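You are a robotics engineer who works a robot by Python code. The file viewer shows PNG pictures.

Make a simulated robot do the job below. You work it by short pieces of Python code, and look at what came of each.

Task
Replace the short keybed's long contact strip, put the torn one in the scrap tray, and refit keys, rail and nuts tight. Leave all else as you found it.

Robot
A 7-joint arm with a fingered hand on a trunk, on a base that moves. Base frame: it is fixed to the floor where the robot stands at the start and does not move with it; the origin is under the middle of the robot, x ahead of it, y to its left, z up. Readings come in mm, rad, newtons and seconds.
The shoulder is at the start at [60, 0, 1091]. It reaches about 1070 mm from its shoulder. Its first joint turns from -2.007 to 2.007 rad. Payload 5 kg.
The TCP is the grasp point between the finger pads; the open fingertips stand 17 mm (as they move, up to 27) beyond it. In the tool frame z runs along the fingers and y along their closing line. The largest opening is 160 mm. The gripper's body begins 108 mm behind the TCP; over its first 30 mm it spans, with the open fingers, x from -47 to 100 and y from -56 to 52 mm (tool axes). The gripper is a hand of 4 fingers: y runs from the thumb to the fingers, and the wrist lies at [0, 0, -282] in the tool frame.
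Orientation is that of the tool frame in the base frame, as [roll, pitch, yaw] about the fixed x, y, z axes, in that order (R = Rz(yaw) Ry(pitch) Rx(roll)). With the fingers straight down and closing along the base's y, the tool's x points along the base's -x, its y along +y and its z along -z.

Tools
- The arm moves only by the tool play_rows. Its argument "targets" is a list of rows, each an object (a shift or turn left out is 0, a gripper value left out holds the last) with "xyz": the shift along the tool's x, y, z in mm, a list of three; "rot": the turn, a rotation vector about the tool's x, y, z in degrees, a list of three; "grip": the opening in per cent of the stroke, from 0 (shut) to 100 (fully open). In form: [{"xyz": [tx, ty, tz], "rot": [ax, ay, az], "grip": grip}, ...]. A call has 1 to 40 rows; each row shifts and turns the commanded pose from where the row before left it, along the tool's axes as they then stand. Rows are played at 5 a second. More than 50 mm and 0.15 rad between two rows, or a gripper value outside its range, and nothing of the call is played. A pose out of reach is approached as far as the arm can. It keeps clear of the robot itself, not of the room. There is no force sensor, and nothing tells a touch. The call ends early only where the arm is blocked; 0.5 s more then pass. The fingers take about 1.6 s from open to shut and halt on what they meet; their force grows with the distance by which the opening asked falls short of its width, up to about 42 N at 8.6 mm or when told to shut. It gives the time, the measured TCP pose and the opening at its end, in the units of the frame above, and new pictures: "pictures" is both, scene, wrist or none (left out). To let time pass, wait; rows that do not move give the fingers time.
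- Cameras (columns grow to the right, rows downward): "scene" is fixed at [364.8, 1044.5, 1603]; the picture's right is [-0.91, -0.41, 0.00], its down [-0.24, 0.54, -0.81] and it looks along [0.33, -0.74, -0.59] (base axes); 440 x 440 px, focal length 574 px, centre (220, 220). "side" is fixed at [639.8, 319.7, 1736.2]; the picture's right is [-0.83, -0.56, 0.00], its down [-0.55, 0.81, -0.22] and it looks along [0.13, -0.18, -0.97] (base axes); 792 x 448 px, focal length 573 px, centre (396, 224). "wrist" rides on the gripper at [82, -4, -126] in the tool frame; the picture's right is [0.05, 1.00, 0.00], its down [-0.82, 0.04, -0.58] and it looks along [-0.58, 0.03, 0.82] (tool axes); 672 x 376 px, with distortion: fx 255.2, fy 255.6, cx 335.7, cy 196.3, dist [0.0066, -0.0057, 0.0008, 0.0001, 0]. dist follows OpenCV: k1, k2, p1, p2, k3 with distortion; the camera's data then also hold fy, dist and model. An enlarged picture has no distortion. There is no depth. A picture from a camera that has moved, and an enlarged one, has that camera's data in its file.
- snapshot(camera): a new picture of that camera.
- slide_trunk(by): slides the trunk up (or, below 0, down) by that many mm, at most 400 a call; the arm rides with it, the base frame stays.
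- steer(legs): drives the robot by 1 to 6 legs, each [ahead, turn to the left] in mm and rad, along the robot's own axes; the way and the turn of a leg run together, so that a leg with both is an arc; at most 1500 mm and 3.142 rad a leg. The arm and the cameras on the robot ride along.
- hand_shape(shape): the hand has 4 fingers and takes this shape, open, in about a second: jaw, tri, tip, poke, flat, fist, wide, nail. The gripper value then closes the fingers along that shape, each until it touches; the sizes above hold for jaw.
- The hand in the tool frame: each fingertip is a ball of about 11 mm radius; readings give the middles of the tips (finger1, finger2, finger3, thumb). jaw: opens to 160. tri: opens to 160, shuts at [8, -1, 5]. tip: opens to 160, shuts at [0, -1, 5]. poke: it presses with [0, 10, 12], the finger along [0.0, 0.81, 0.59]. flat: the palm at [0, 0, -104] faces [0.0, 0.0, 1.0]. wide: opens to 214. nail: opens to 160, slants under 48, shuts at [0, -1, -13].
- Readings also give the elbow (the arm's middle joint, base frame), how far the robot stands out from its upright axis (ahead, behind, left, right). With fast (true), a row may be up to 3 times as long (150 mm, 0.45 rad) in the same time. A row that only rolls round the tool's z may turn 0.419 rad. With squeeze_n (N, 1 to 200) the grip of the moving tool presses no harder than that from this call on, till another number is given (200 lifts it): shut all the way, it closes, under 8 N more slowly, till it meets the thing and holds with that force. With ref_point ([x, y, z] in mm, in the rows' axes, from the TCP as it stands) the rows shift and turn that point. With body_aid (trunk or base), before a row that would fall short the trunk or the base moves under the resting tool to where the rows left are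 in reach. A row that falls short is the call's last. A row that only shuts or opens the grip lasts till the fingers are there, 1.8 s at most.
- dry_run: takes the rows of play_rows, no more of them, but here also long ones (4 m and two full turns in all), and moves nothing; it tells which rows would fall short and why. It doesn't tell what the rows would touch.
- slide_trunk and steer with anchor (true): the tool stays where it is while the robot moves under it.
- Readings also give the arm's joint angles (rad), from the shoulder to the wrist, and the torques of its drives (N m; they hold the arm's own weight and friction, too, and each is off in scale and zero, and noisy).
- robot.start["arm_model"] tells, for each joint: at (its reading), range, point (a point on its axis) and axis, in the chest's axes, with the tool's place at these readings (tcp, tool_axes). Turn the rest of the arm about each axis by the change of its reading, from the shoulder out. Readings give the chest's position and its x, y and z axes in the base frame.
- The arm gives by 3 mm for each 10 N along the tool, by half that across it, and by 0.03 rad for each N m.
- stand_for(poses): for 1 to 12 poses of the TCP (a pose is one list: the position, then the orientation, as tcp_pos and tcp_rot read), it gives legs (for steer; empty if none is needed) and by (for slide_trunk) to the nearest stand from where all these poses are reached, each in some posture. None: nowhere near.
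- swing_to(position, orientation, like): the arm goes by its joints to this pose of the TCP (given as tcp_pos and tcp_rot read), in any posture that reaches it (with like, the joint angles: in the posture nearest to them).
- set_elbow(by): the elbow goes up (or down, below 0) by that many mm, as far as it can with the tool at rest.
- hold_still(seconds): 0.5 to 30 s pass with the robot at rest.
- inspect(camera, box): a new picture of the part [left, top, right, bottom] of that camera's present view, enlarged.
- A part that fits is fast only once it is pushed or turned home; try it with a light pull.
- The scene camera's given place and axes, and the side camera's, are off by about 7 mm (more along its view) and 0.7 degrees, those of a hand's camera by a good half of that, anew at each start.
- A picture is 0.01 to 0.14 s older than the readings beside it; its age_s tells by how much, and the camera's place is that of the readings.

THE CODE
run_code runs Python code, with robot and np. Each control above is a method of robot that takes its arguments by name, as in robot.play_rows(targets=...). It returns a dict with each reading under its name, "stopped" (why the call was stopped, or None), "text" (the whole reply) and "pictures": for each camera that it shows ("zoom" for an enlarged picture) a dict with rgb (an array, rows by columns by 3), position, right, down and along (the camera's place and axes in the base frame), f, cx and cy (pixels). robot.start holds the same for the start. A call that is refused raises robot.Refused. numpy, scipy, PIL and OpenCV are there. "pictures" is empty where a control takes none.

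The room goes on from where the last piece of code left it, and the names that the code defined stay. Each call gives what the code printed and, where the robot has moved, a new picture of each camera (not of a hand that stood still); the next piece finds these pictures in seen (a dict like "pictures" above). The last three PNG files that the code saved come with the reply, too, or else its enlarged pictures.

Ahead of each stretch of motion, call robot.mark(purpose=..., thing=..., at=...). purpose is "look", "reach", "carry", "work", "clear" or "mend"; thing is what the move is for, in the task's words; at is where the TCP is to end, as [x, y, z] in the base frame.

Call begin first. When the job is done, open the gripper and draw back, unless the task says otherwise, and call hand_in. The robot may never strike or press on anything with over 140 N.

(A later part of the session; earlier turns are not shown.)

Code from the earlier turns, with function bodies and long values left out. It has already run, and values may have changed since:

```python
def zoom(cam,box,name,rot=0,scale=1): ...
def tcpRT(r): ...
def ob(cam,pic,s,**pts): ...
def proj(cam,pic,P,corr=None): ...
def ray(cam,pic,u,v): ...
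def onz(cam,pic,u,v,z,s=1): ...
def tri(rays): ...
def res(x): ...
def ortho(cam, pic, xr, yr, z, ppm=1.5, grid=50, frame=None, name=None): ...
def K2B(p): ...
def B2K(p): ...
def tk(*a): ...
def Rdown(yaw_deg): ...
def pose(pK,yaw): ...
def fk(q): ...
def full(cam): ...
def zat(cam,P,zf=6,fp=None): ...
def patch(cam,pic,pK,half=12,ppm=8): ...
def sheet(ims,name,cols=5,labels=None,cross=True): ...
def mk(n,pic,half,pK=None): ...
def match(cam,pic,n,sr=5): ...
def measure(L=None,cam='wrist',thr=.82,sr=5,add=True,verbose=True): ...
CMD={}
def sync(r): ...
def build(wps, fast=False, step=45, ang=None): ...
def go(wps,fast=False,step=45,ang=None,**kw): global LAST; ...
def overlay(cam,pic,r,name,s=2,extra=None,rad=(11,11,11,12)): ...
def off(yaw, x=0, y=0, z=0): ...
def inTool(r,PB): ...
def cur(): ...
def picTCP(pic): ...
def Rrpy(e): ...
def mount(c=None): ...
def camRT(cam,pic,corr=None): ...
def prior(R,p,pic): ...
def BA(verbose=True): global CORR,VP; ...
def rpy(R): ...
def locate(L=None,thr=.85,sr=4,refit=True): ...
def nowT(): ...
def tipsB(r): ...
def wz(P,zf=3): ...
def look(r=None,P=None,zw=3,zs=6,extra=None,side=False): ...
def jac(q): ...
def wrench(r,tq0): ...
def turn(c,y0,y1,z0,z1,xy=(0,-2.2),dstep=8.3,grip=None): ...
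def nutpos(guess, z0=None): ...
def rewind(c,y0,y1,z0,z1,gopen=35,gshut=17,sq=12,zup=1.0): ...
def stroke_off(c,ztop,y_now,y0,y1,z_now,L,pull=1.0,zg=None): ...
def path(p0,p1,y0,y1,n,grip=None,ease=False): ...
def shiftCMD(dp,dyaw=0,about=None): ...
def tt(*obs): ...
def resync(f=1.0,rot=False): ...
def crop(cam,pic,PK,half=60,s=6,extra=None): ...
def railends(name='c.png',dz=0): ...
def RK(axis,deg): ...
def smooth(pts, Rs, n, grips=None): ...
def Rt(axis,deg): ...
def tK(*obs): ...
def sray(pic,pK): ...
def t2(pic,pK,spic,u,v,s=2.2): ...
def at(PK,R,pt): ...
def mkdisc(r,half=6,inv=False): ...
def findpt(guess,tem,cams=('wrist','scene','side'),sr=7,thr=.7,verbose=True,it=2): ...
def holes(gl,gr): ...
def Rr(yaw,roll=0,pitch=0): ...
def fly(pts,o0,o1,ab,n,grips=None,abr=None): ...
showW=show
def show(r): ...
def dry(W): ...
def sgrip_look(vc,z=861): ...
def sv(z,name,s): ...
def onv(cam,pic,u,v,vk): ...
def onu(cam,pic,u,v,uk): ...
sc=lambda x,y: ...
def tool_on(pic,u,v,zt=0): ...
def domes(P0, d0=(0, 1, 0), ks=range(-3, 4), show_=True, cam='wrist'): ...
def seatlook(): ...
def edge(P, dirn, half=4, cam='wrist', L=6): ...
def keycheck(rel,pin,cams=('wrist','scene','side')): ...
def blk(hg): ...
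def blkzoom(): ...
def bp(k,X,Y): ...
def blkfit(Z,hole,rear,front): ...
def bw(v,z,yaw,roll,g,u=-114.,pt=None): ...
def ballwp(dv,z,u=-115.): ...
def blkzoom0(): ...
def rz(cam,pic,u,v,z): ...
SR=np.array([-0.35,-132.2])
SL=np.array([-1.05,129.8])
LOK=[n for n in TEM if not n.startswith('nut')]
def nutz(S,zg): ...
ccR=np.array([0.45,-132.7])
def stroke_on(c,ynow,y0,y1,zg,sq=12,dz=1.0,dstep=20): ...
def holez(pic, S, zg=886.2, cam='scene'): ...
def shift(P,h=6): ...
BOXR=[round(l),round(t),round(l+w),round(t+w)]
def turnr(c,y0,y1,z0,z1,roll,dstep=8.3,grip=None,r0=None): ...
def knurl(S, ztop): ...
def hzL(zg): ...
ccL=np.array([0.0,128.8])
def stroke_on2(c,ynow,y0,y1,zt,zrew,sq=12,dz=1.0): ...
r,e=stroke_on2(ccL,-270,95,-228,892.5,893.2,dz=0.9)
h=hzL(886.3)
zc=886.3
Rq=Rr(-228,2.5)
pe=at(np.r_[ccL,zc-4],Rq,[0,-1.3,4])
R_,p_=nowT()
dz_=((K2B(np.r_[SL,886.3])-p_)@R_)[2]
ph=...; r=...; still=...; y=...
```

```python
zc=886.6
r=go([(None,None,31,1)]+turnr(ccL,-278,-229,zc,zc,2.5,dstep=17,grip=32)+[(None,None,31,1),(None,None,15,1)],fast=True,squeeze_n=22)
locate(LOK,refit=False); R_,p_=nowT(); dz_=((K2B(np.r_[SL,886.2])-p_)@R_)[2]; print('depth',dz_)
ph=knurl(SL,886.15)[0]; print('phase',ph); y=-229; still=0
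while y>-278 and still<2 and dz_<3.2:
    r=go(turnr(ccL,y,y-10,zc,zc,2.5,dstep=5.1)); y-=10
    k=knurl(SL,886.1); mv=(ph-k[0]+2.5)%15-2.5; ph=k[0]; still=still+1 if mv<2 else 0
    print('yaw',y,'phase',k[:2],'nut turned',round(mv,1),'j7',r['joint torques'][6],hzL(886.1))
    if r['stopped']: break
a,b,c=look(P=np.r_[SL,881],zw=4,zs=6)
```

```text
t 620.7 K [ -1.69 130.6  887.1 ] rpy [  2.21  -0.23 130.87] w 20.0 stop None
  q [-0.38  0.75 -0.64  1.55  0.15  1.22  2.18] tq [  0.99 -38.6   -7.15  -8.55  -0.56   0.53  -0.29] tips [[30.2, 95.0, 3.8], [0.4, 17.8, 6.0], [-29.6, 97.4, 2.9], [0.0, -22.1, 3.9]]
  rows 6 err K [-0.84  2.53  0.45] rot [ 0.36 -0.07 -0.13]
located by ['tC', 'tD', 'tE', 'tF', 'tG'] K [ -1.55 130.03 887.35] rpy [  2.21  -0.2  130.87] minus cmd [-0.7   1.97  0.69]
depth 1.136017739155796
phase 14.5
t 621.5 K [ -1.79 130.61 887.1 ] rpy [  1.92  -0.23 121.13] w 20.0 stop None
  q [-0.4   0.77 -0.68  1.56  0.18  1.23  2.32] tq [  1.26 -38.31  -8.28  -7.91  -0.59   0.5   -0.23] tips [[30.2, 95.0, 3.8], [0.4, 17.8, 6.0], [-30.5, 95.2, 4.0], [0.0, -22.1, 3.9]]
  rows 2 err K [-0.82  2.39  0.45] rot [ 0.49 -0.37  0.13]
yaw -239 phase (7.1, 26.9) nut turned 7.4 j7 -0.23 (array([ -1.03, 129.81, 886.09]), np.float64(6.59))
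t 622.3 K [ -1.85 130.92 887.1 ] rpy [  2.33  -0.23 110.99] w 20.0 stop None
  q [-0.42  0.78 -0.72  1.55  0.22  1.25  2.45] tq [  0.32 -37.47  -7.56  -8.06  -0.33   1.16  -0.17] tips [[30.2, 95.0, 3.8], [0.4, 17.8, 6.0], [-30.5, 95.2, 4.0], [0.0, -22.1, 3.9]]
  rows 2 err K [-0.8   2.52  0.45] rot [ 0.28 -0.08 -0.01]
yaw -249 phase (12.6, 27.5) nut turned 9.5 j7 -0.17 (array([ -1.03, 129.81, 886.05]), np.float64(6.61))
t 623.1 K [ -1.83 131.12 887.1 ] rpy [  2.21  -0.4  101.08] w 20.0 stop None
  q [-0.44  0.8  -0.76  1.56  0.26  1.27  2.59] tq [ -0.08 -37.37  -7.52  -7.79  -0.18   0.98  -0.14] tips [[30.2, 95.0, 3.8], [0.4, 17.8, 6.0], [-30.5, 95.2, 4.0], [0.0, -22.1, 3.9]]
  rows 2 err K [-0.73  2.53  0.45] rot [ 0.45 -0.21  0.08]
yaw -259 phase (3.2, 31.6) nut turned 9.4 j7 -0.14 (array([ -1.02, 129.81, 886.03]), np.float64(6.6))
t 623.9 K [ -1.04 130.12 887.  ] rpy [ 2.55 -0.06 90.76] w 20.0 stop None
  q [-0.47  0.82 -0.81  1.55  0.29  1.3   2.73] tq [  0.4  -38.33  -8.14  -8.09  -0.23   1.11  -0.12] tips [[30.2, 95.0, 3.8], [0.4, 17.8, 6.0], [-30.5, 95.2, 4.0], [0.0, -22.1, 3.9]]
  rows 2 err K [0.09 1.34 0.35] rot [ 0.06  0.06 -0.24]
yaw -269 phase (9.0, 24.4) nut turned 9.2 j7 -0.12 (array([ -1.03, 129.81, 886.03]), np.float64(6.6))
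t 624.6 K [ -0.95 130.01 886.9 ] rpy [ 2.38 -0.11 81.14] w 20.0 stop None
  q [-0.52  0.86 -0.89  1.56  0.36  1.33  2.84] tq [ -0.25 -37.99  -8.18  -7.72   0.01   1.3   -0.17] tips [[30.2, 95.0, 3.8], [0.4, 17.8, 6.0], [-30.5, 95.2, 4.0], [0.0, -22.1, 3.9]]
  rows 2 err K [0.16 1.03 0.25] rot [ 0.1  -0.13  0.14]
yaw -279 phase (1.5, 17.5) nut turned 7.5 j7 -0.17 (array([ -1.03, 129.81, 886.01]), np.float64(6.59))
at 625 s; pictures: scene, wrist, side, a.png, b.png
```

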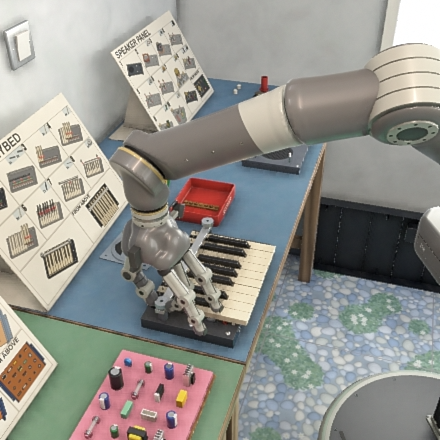

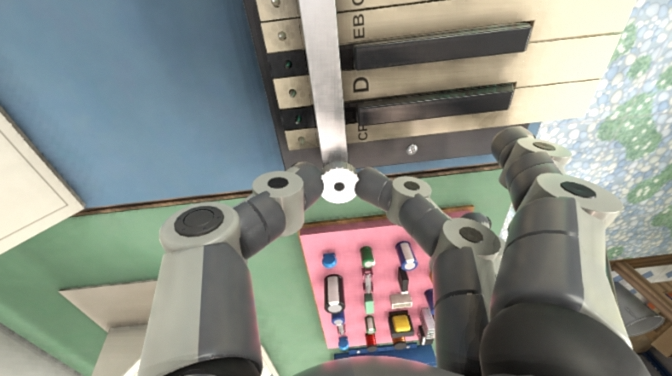

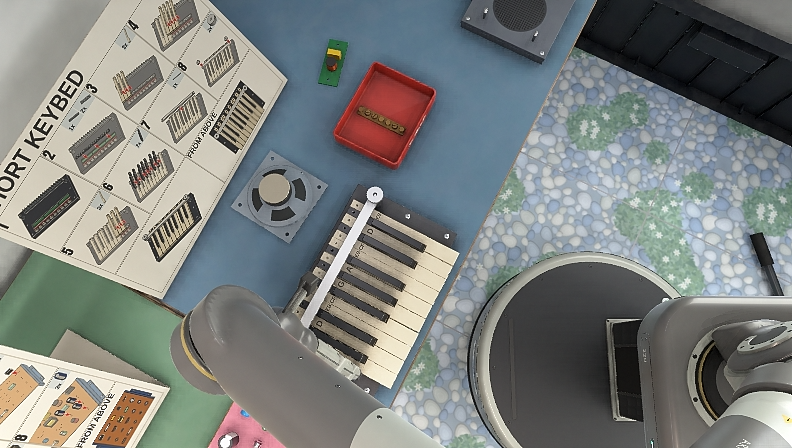

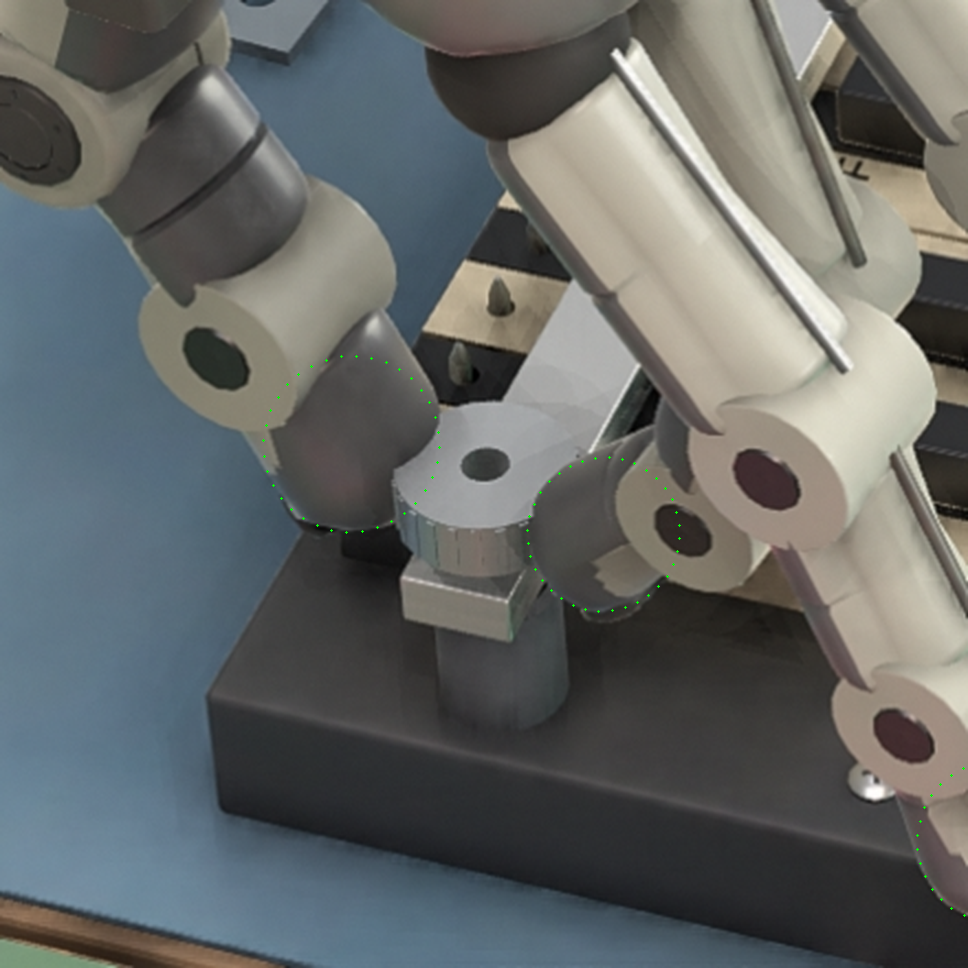

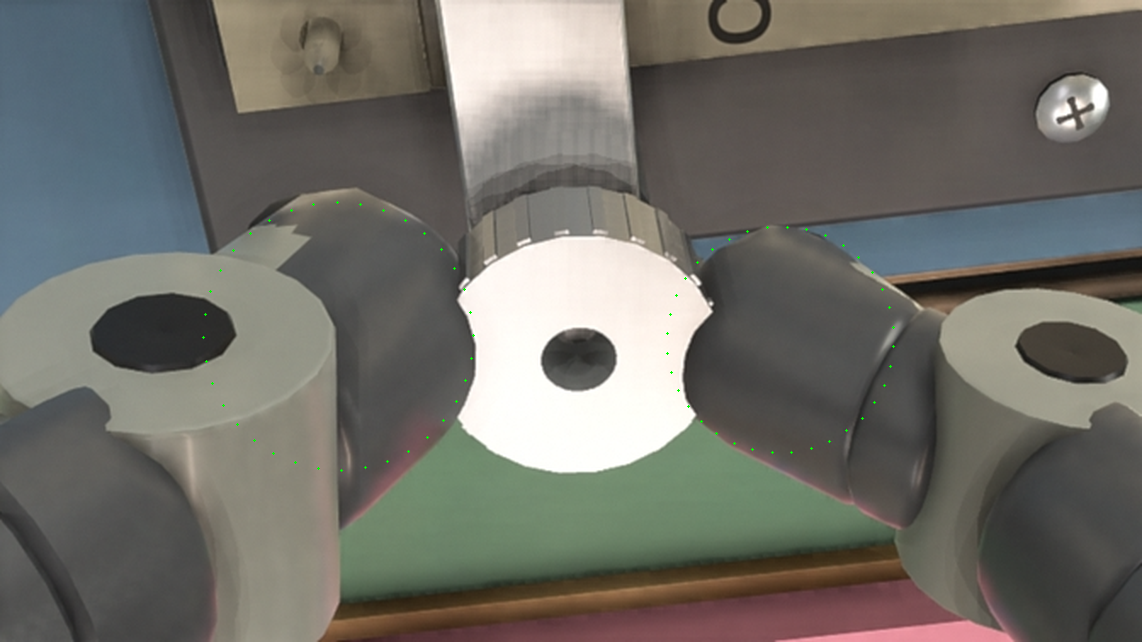

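```python
zc=886.2
r=go([(None,None,31,1)]+turnr(ccL,-279,-229,zc,zc,2.5,dstep=17,grip=32)+[(None,None,31,1),(None,None,13,1)],fast=True,squeeze_n=32)
locate(LOK,refit=False); R_,p_=nowT(); dz_=((K2B(np.r_[SL,886.1])-p_)@R_)[2]; print('depth',dz_)
ph=knurl(SL,886.05)[0]; print('phase',ph,hzL(886.1)); y=-229; still=0
while y>-278 and still<2 and dz_<3.2:
    r=go(turnr(ccL,y,y-10,zc,zc,2.5,dstep=5.1)); y-=10
    k=knurl(SL,886.0); mv=(ph-k[0]+2.5)%15-2.5; ph=k[0]; still=still+1 if mv<2 else 0
    print('yaw',y,'phase',k[:2],'nut turned',round(mv,1),'j7',r['joint torques'][6],hzL(886.0))
    if r['stopped']: break
a,b,c=look(P=np.r_[SL,881],zw=4,zs=6)
```

```text
t 627.5 K [ -1.29 129.64 886.9 ] rpy [  2.5   0.  130.7] w 21.2 stop None
  q [-0.41  0.78 -0.7   1.55  0.18  1.24  2.15] tq [  0.57 -39.37  -7.35 -10.36  -0.18   0.4   -0.23] tips [[31.0, 111.5, -3.8], [0.8, 17.5, 5.7], [-30.4, 109.8, -2.9], [0.0, -22.1, 3.9]]
  rows 6 err K [-0.44  1.58  0.65] rot [ 0.  -0.  -0.3]
located by ['tC', 'tD', 'tE', 'tF', 'tG'] K [ -1.83 129.48 886.49] rpy [  2.5   -0.03 130.63] minus cmd [-0.99  1.42  0.23]
depth 0.35066745839817676
phase 2.1 (array([ -1.02, 129.82, 886.01]), np.float64(6.6))
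t 628.4 K [ -1.37 129.85 887.  ] rpy [  2.5    0.17 121.36] w 21.0 stop None
  q [-0.44  0.79 -0.74  1.55  0.22  1.26  2.28] tq [  0.93 -40.91  -8.07 -10.38  -0.11   0.2   -0.06] tips [[30.2, 96.5, 3.5], [0.8, 17.5, 5.7], [-29.5, 99.4, 3.0], [0.0, -22.1, 3.9]]
  rows 2 err K [-0.41  1.63  0.75] rot [-0.15 -0.09  0.36]
yaw -239 phase (14.1, 23.8) nut turned 3.0 j7 -0.06 (array([ -1.02, 129.82, 886.01]), np.float64(6.61))
t 629.2 K [ -1.45 130.07 887.  ] rpy [  2.78  -0.17 111.33] w 20.9 stop None
  q [-0.45  0.81 -0.78  1.55  0.25  1.28  2.41] tq [  0.8  -40.22  -8.19 -10.28   0.19   0.59  -0.02] tips [[29.9, 95.0, 3.7], [0.8, 17.5, 5.7], [-30.1, 93.9, 4.6], [0.0, -22.1, 3.9]]
  rows 2 err K [-0.4   1.67  0.75] rot [0.06 0.33 0.33]
yaw -249 phase (3.8, 27.8) nut turned 10.3 j7 -0.02 (array([ -1.02, 129.82, 885.96]), np.float64(6.61))
t 629.8 K [ -2.66 130.   886.2 ] rpy [  2.5   -0.11 101.36] w 20.9 stop None
  q [-0.48  0.83 -0.82  1.55  0.29  1.3   2.55] tq [  0.19 -40.02  -8.35  -9.64   0.16   0.74  -0.01] tips [[29.9, 95.0, 3.7], [0.8, 17.5, 5.7], [-30.1, 93.9, 4.6], [0.0, -22.1, 3.9]]
  rows 2 err K [-1.56  1.42 -0.05] rot [0.11 0.02 0.36]
yaw -259 phase (10.3, 32.0) nut turned 8.5 j7 -0.01 (array([ -1.02, 129.82, 885.94]), np.float64(6.61))
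t 630.6 K [ -2.72 130.41 886.2 ] rpy [ 2.5  -0.17 91.51] w 20.9 stop None
  q [-0.5   0.84 -0.86  1.55  0.33  1.32  2.69] tq [  0.74 -38.22  -8.73  -8.39  -0.04   1.38   0.1 ] tips [[29.9, 95.0, 3.7], [0.8, 17.5, 5.7], [-30.1, 93.9, 4.6], [0.0, -22.1, 3.9]]
  rows 2 err K [-1.59  1.63 -0.05] rot [0.17 0.   0.51]
yaw -269 phase (3.1, 27.4) nut turned 7.2 j7 0.1 (array([ -1.02, 129.81, 885.93]), np.float64(6.6))
t 631.5 K [ -2.96 130.94 885.9 ] rpy [ 2.5  -0.29 81.77] w 20.7 stop None
  q [-0.53  0.87 -0.92  1.56  0.38  1.35  2.81] tq [  0.19 -39.57  -9.07  -8.02   0.1    1.07   0.12] tips [[29.9, 95.0, 3.7], [0.8, 17.5, 5.7], [-30.1, 93.9, 4.6], [0.0, -22.1, 3.9]]
  rows 2 err K [-1.85  1.97 -0.35] rot [ 0.28 -0.05  0.77]
yaw -279 phase (10.8, 20.0) nut turned 7.3 j7 0.12 (array([ -1.02, 129.81, 885.92]), np.float64(6.6))
at 631 s; pictures: scene, wrist, side, a.png, b.png
```

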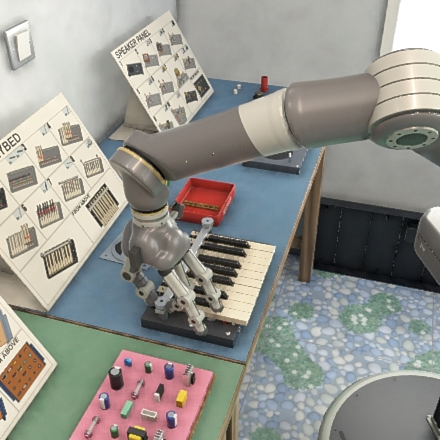

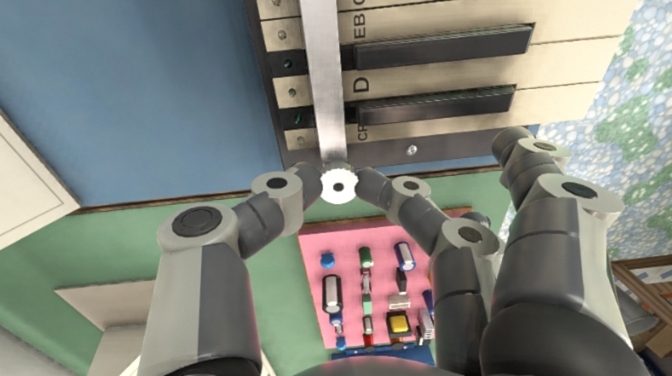

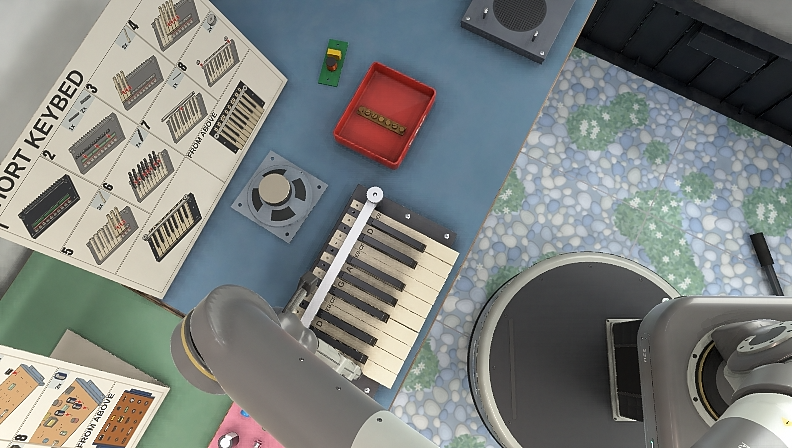

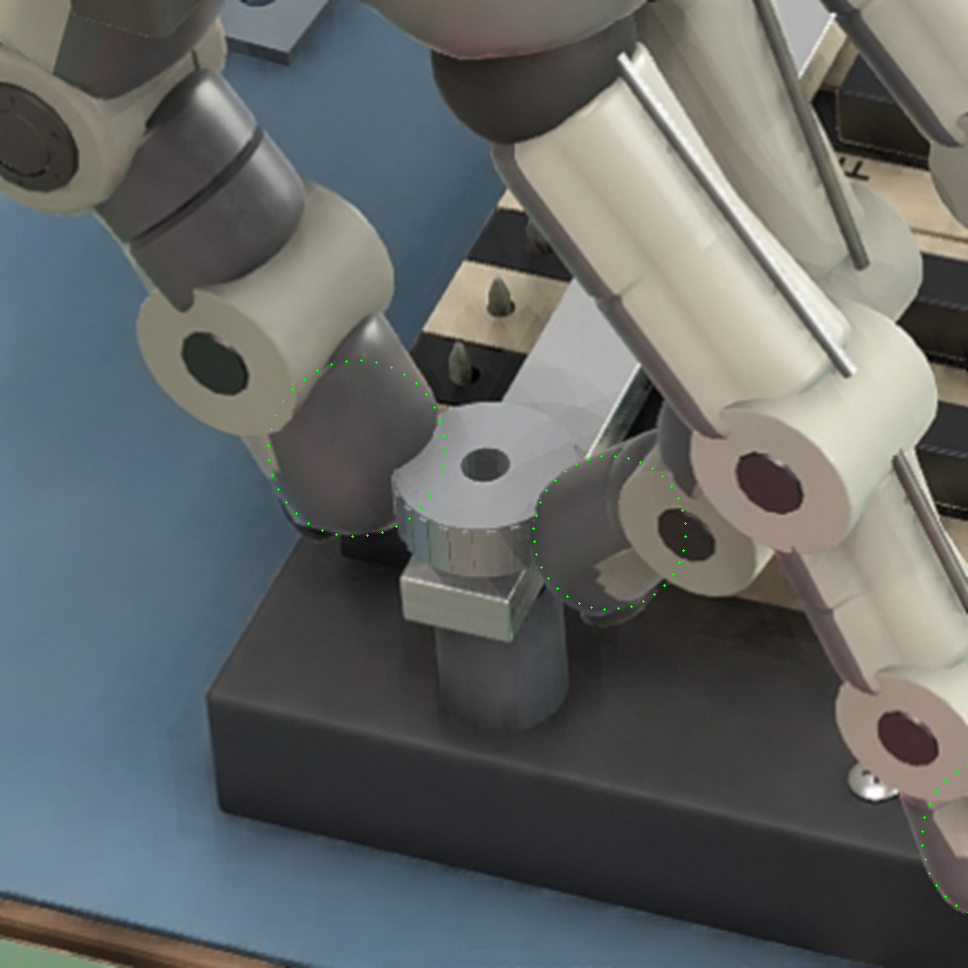

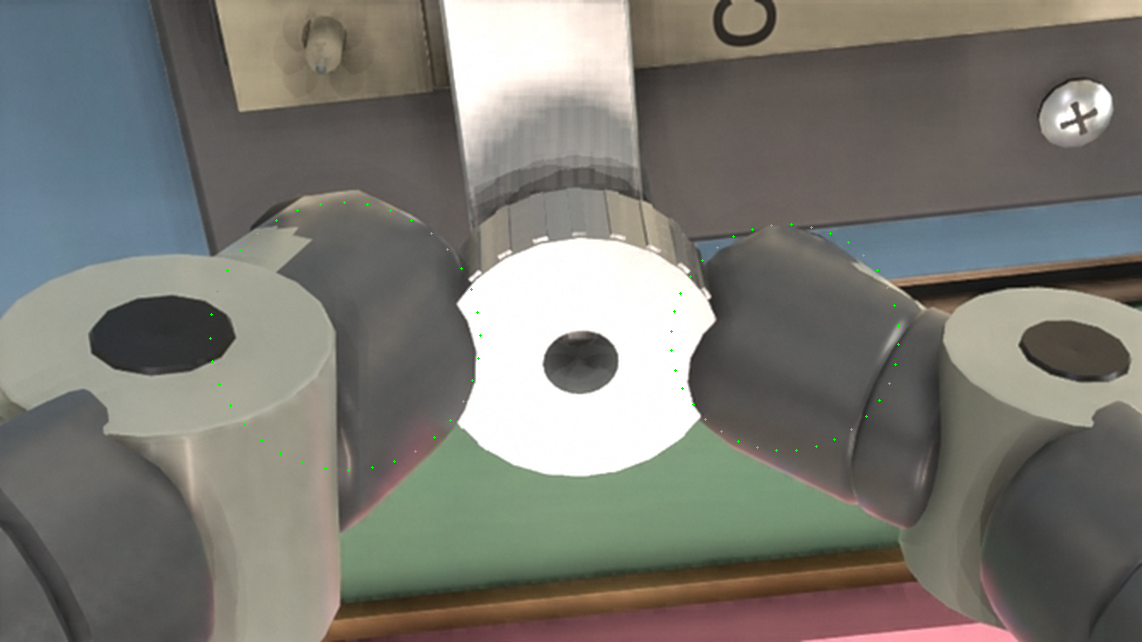

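```python
c0=cur()
robot.mark(purpose='clear',thing='left nut',at=K2B(c0+[0,-3,24]).tolist())
r=go([(None,None,34,1),(c0+[0,0,7],None,35,1),(c0+[0,-1,17],None,35,1)])
print('left released',knurl(SL,885.95)[:2],hzL(886.0))
c0=cur(); Rq=Rr(-241,2.5); tgt=at(np.r_[ccR+[0.3,-0.6],887.0-4],Rq,[0,-1.3,4])
W=fly([c0+[0,-4,9],np.array([-1,80,915]),np.array([-1,-100,915]),tgt+[0,1,22],tgt+[0,0,10],tgt],(-279,2.5,0),(-241,2.5,0),(0.1,0.75),15,grips=([0,1],[35,35]))
showW(W); print(robot.dry_run(targets=build(W)[0])['text'][:60])
```

```text
t 633.8 K [ -2.87 129.93 904.7 ] rpy [ 2.5  -0.34 80.62] w 34.6 stop None
  q [-0.53  0.85 -0.94  1.55  0.35  1.38  2.82] tq [  0.95 -36.52  -8.4   -8.89  -0.05   0.41  -0.25] tips [[29.7, 124.1, -14.2], [-0.5, 28.6, 5.9], [-30.4, 123.8, -14.0], [0.2, -29.8, 4.2]]
  rows 3 err K [-1.76  1.95  1.45] rot [ 0.34 -0.06 -0.38]
left released (11.7, 24.5) (array([ -1.02, 129.82, 886.09]), np.float64(6.59))
[ -1.1 116.7 912.7] 14.7 0.0 35.0
[ -1.1 104.5 913.5] 12.2 1.4 35.0
[ -1.   88.3 914.4] 16.3 3.3 35.0
[ -1.   68.7 914.9] 19.6 3.9 35.0
[ -1.   46.4 915. ] 22.2 4.3 35.0
[ -1.   22.3 915. ] 24.1 4.5 35.0
[ -1.   -2.9 915. ] 25.2 4.6 35.0
[ -1.  -28.5 915. ] 25.6 4.5 35.0
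[ -1.  -53.7 915. ] 25.2 4.2 35.0
[ -1.  -77.8 915. ] 24.1 3.7 35.0
[ -0.9 -99.9 914.1] 22.2 3.1 35.0
[  -0.6 -118.6  910.8] 19.0 0.7 35.0
[  -0.3 -129.7  903.5] 13.2 0.0 35.0
[  -0.2 -133.   893.9] 10.2 0.0 35.0
[  -0.2 -133.8  887.1] 6.9 0.0 35.0
every row is in reach
fingertips at the last pose, as now be
at 634 s; pictures: scene, wrist, side, 3181_zoom.png, 3182_zoom.png
```

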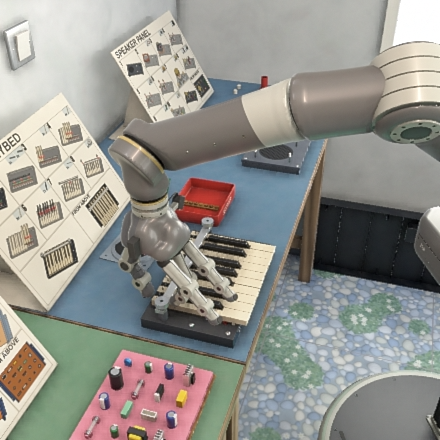

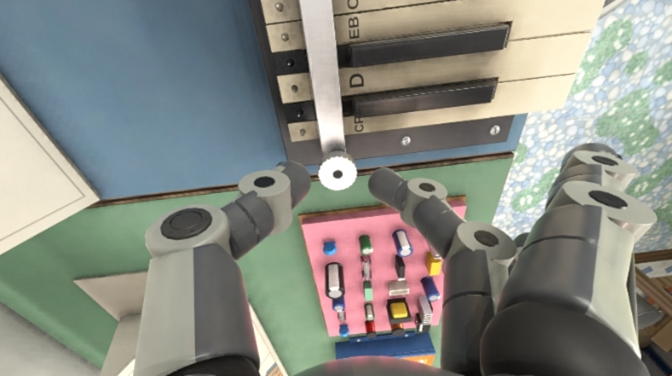

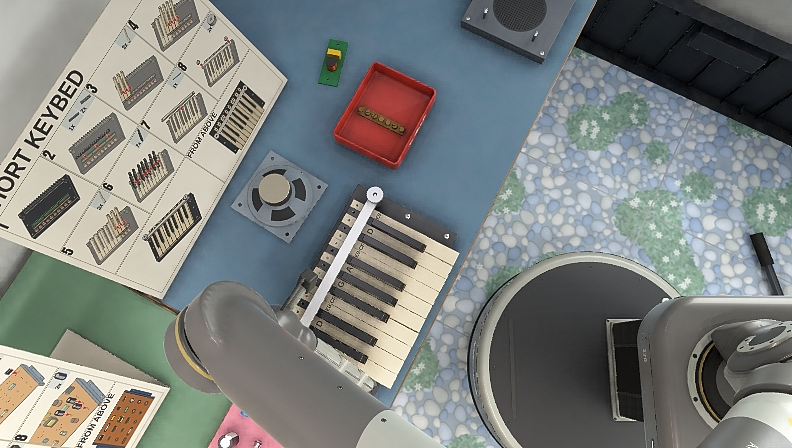

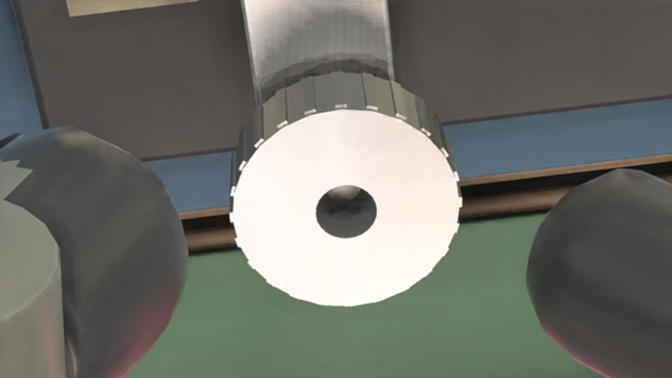

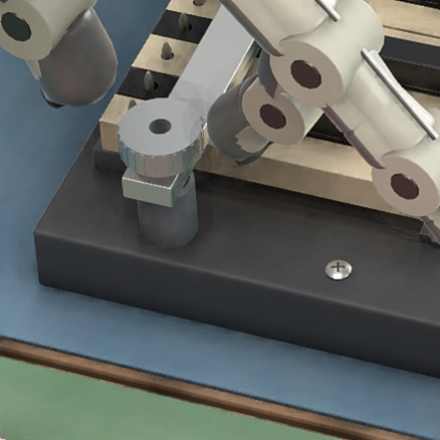

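```python
robot.mark(purpose='reach',thing='right nut',at=K2B(np.r_[SR,886.5]).tolist())
r=go(W)
locate(LOK,refit=False); R_,p_=nowT(); print('nut in tool',(K2B(np.r_[SR,886.1])-p_)@R_, knurl(SR,886.1)[:2])
a,b,c=look(P=np.r_[SR,880],zw=4,zs=6)
```

```text
t 637.2 K [  -2.35 -132.22  886.  ] rpy [  2.15  -0.23 119.01] w 34.6 stop None
  q [-0.08  0.7  -0.8   1.75  0.25  1.15  1.86] tq [ -0.14 -33.29  -7.22  -8.94  -0.11   0.1   -0.18] tips [[29.4, 125.4, -14.9], [-0.5, 28.6, 5.9], [-30.4, 123.8, -14.0], [0.2, -29.8, 4.2]]
  rows 15 err K [-2.12  1.63 -1.05] rot [ 0.37 -0.19  0.01]
located by ['tE', 'tB'] K [  -2.76 -132.42  886.2 ] rpy [  2.26  -0.25 118.98] minus cmd [-2.52  1.43 -0.86]
nut in tool [ 0.98 -2.21  0.01] (4.2, 27.8)
at 637 s; pictures: scene, wrist, side, a.png, b.png
```

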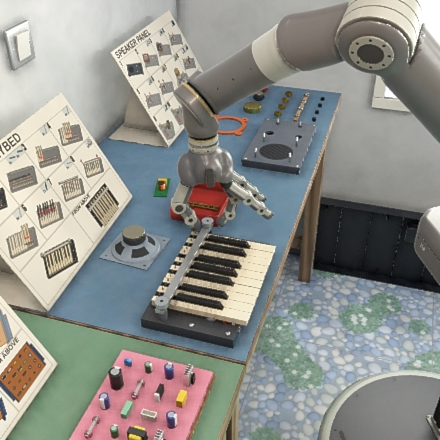

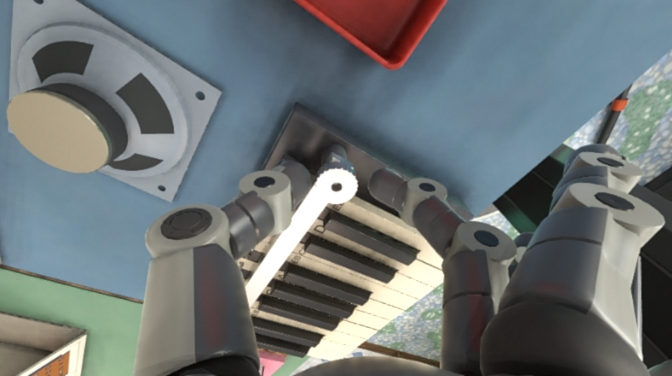

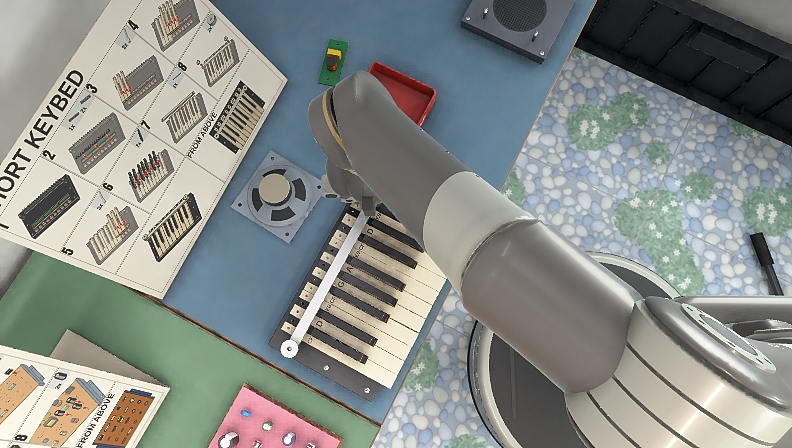

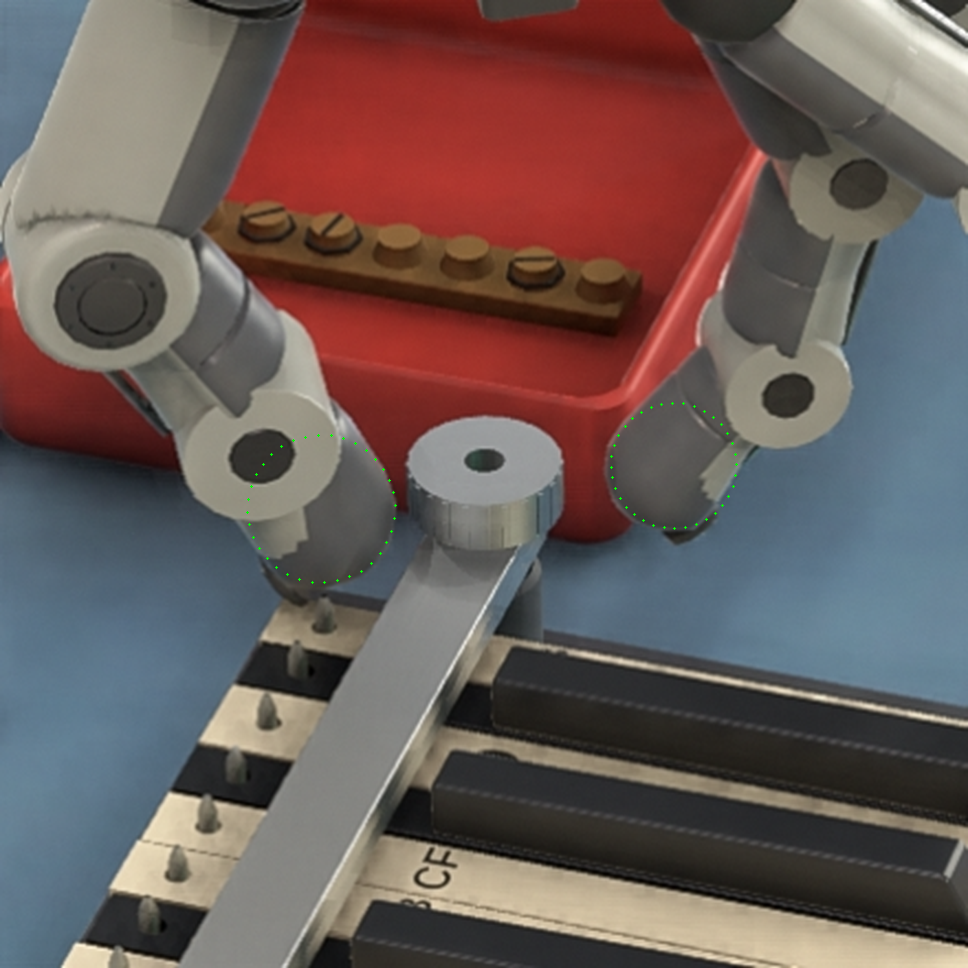

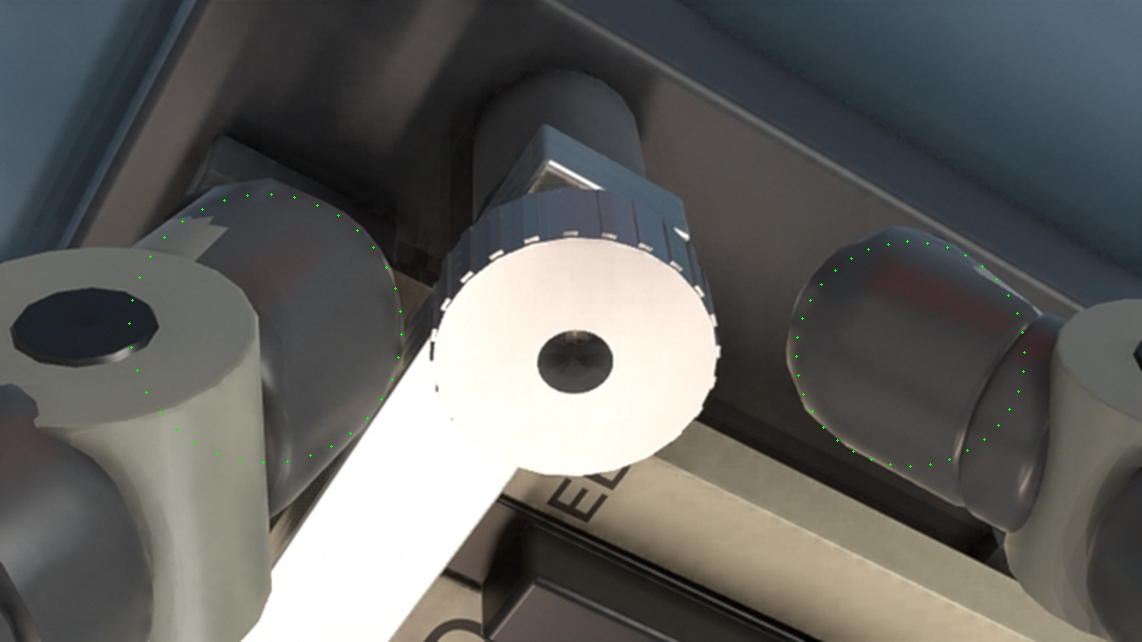

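```python
robot.mark(purpose='work',thing='right nut',at=K2B(np.r_[SR,886.5]).tolist())
c0=cur()+off(CMD['R'],0.8,-0.9,0)*[1,1,0]
r=go([(c0,None,31,1),(None,None,13,1)],squeeze_n=32)
cc=(cur()+off(CMD['R'],0,-1.3,4)); zc=cc[2]+4; cc=cc[:2]
locate(LOK,refit=False); R_,p_=nowT(); v_=(K2B(np.r_[SR,886.0])-p_)@R_; print('nut in tool',v_)
ph=knurl(SR,885.95)[0]; print('phase',ph); y=-241; still=0; tq=-0.24
while y>-290 and still<2 and v_[2]<3.2 and tq<0.07:
    r=go(turnr(cc,y,y-10,zc,zc,2.5,dstep=5.1)); y-=10; tq=r['joint torques'][6]
    k=knurl(SR,885.9); mv=(ph-k[0]+2.5)%15-2.5; ph=k[0]; still=still+1 if mv<2 else 0
    print('yaw',y,'phase',k[:2],'nut turned',round(mv,1),'j7',tq,holez(robot.inspect(camera='scene',box=BOXR)['pictures']['zoom'],SR))
    if r['stopped']: break
a,b,c=look(P=np.r_[SR,880],zw=4,zs=6)
```

```text
t 638.5 K [  -0.94 -133.08  886.5 ] rpy [  2.21  -0.34 119.35] w 23.9 stop None
  q [-0.08  0.7  -0.8   1.75  0.26  1.15  1.86] tq [  1.52 -33.34  -7.87  -8.58  -0.41   0.6   -0.13] tips [[30.1, 107.7, -3.0], [-0.4, 17.6, 4.0], [-29.8, 105.8, -0.6], [0.1, -21.4, 3.4]]
  rows 2 err K [-1.88  1.02 -0.55] rot [ 0.44 -0.08  0.35]
located by ['tB', 'g1'] K [  -0.54 -132.95  885.99] rpy [  2.16  -0.2  119.35] minus cmd [-1.48  1.15 -1.06]
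nut in tool [-0.57 -0.53 -0.03]
phase 3.7
t 639.3 K [  -1.14 -133.06  886.7 ] rpy [  2.21  -0.23 109.21] w 23.9 stop None
  q [-0.11  0.72 -0.84  1.75  0.29  1.17  1.99] tq [  0.61 -33.31  -7.65  -8.07  -0.09   1.25   0.01] tips [[30.1, 95.4, 3.4], [-0.4, 17.6, 4.0], [-30.5, 107.9, -0.8], [0.3, -21.9, 3.3]]
  rows 2 err K [-2.    0.87 -0.35] rot [ 0.31 -0.2   0.21]
yaw -251 phase (12.9, 38.2) nut turned 5.8 j7 0.01 (array([  -0.26, -132.17,  885.79]), np.float64(6.53))
t 640.1 K [  -0.49 -136.26  885.1 ] rpy [ 2.5   0.06 98.84] w 22.7 stop None
  q [-0.13  0.75 -0.88  1.74  0.32  1.2   2.13] tq [ -2.76 -35.6   -5.89  -8.39   0.56   2.22  -0.26] tips [[30.1, 95.4, 3.4], [-0.4, 17.6, 4.0], [-30.5, 107.9, -0.8], [-0.4, -21.9, 2.6]]
  rows 2 err K [-1.31 -2.52 -1.95] rot [-0.06 -0.01 -0.16]
yaw -261 phase (11.6, 37.6) nut turned 1.3 j7 -0.26 (array([  -0.26, -132.17,  885.79]), np.float64(6.53))
t 640.9 K [  -2.41 -136.24  886.5 ] rpy [ 2.44 -0.11 88.93] w 23.2 stop None
  q [-0.15  0.77 -0.93  1.74  0.35  1.23  2.26] tq [ -3.12 -35.67  -5.72  -9.81   1.03   2.31  -0.11] tips [[30.1, 95.4, 3.4], [-0.4, 17.6, 4.0], [-30.5, 107.9, -0.8], [-0.4, -21.9, 2.6]]
  rows 2 err K [-3.21 -2.69 -0.55] rot [ 0.11 -0.06 -0.07]
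yaw -271 phase (11.8, 33.7) nut turned -0.2 j7 -0.11 (array([  -0.27, -132.17,  885.78]), np.float64(6.52))
at 641 s; pictures: scene, wrist, side, a.png, b.png
```

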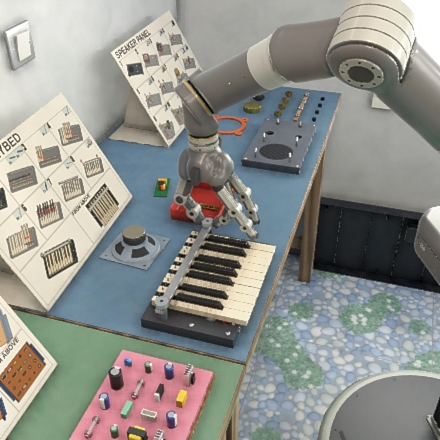

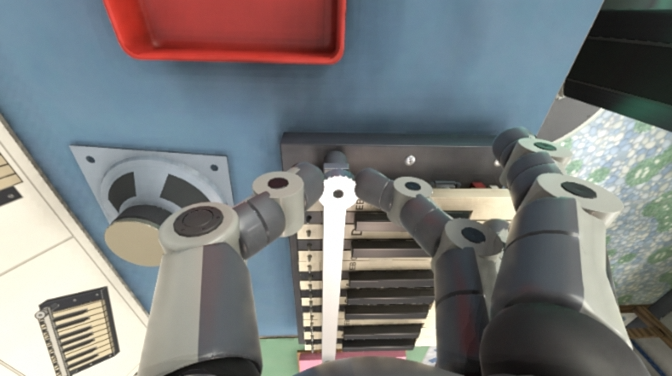

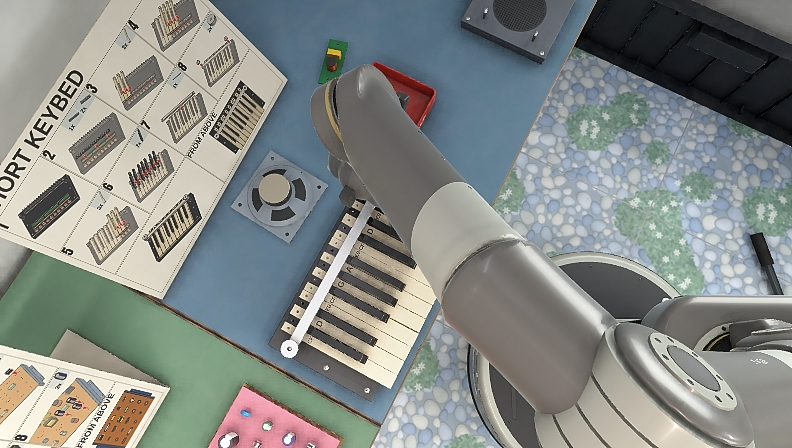

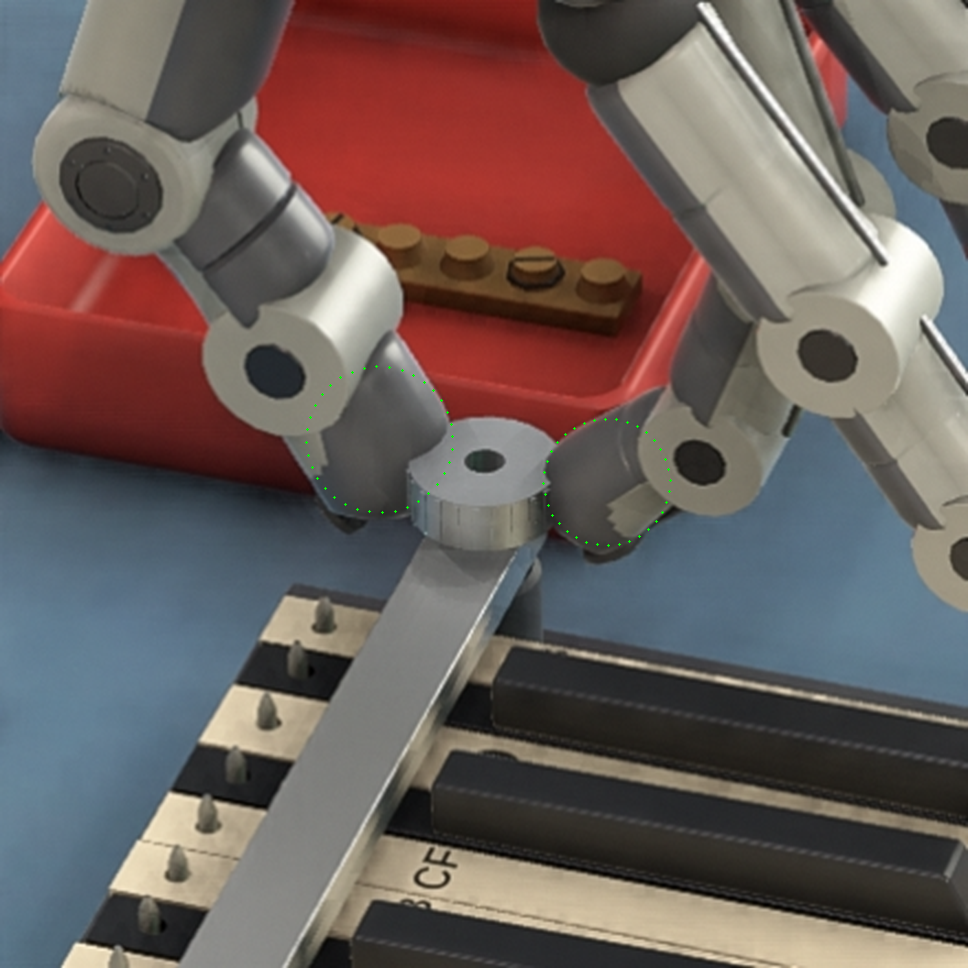

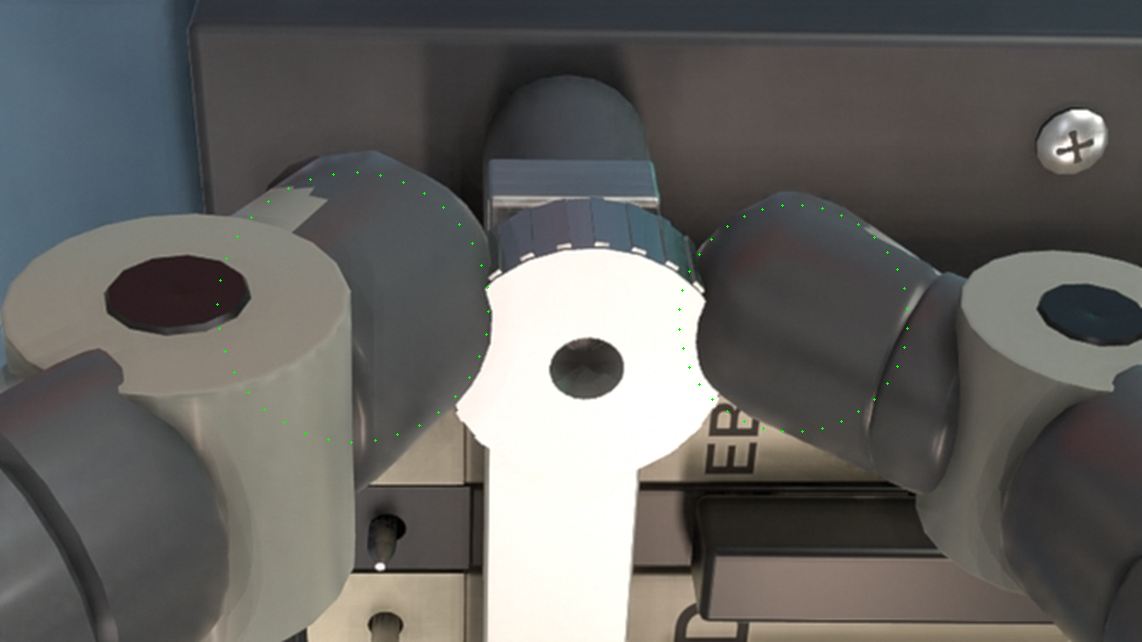

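```python
c0=cur(); tgt=np.array([-170,-215,1020.])
robot.mark(purpose='clear',thing='right nut',at=K2B(tgt).tolist())
W=[(None,None,35,1),(c0+[0,0,7],None,36,1),(c0+[0,0,18],None,36,1)]
W+=fly([c0+[0,0,18],c0+[-4,-2,55],c0+[-70,-35,105],tgt],(-271,2.5,0),(-265,0,0),(0.1,0.9),10,grips=([0,0.15,1],[36,36,160]))
print(robot.dry_run(targets=build(W)[0])['text'][:60])
r=go(W)
print('right',holez(robot.inspect(camera='scene',box=BOXR)['pictures']['zoom'],SR),'left',hzL(886.1))
a=zat('scene',K2B(np.array([-50,0,865.])),3); sv(a,'a.png',2.3)
b=zat('side',K2B(np.array([-50,0,865.])),2); sv(b,'b.png',1.6)
```

```text
every row is in reach
fingertips at the last pose, as now be
t 645.0 K [-172.54 -212.57 1018.8 ] rpy [-0.26 -0.11 94.55] w 159.9 stop None
  q [-0.63 -0.07 -1.34  2.15 -0.4   1.18  2.55] tq [  0.69  -2.05  -1.83 -11.06  -0.09   0.26  -0.28] tips [[30.0, 123.7, -13.0], [-0.2, 90.6, 6.9], [-30.2, 119.0, -10.3], [0.1, -93.5, 3.9]]
  rows 13 err K [-2.54  2.43 -1.2 ] rot [ 0.14 -0.25 -0.46]
right (array([  -0.27, -132.17,  886.  ]), np.float64(6.57)) left (array([ -1.02, 129.82, 886.11]), np.float64(6.6))
at 645 s; pictures: scene, wrist, side, a.png, b.png
```

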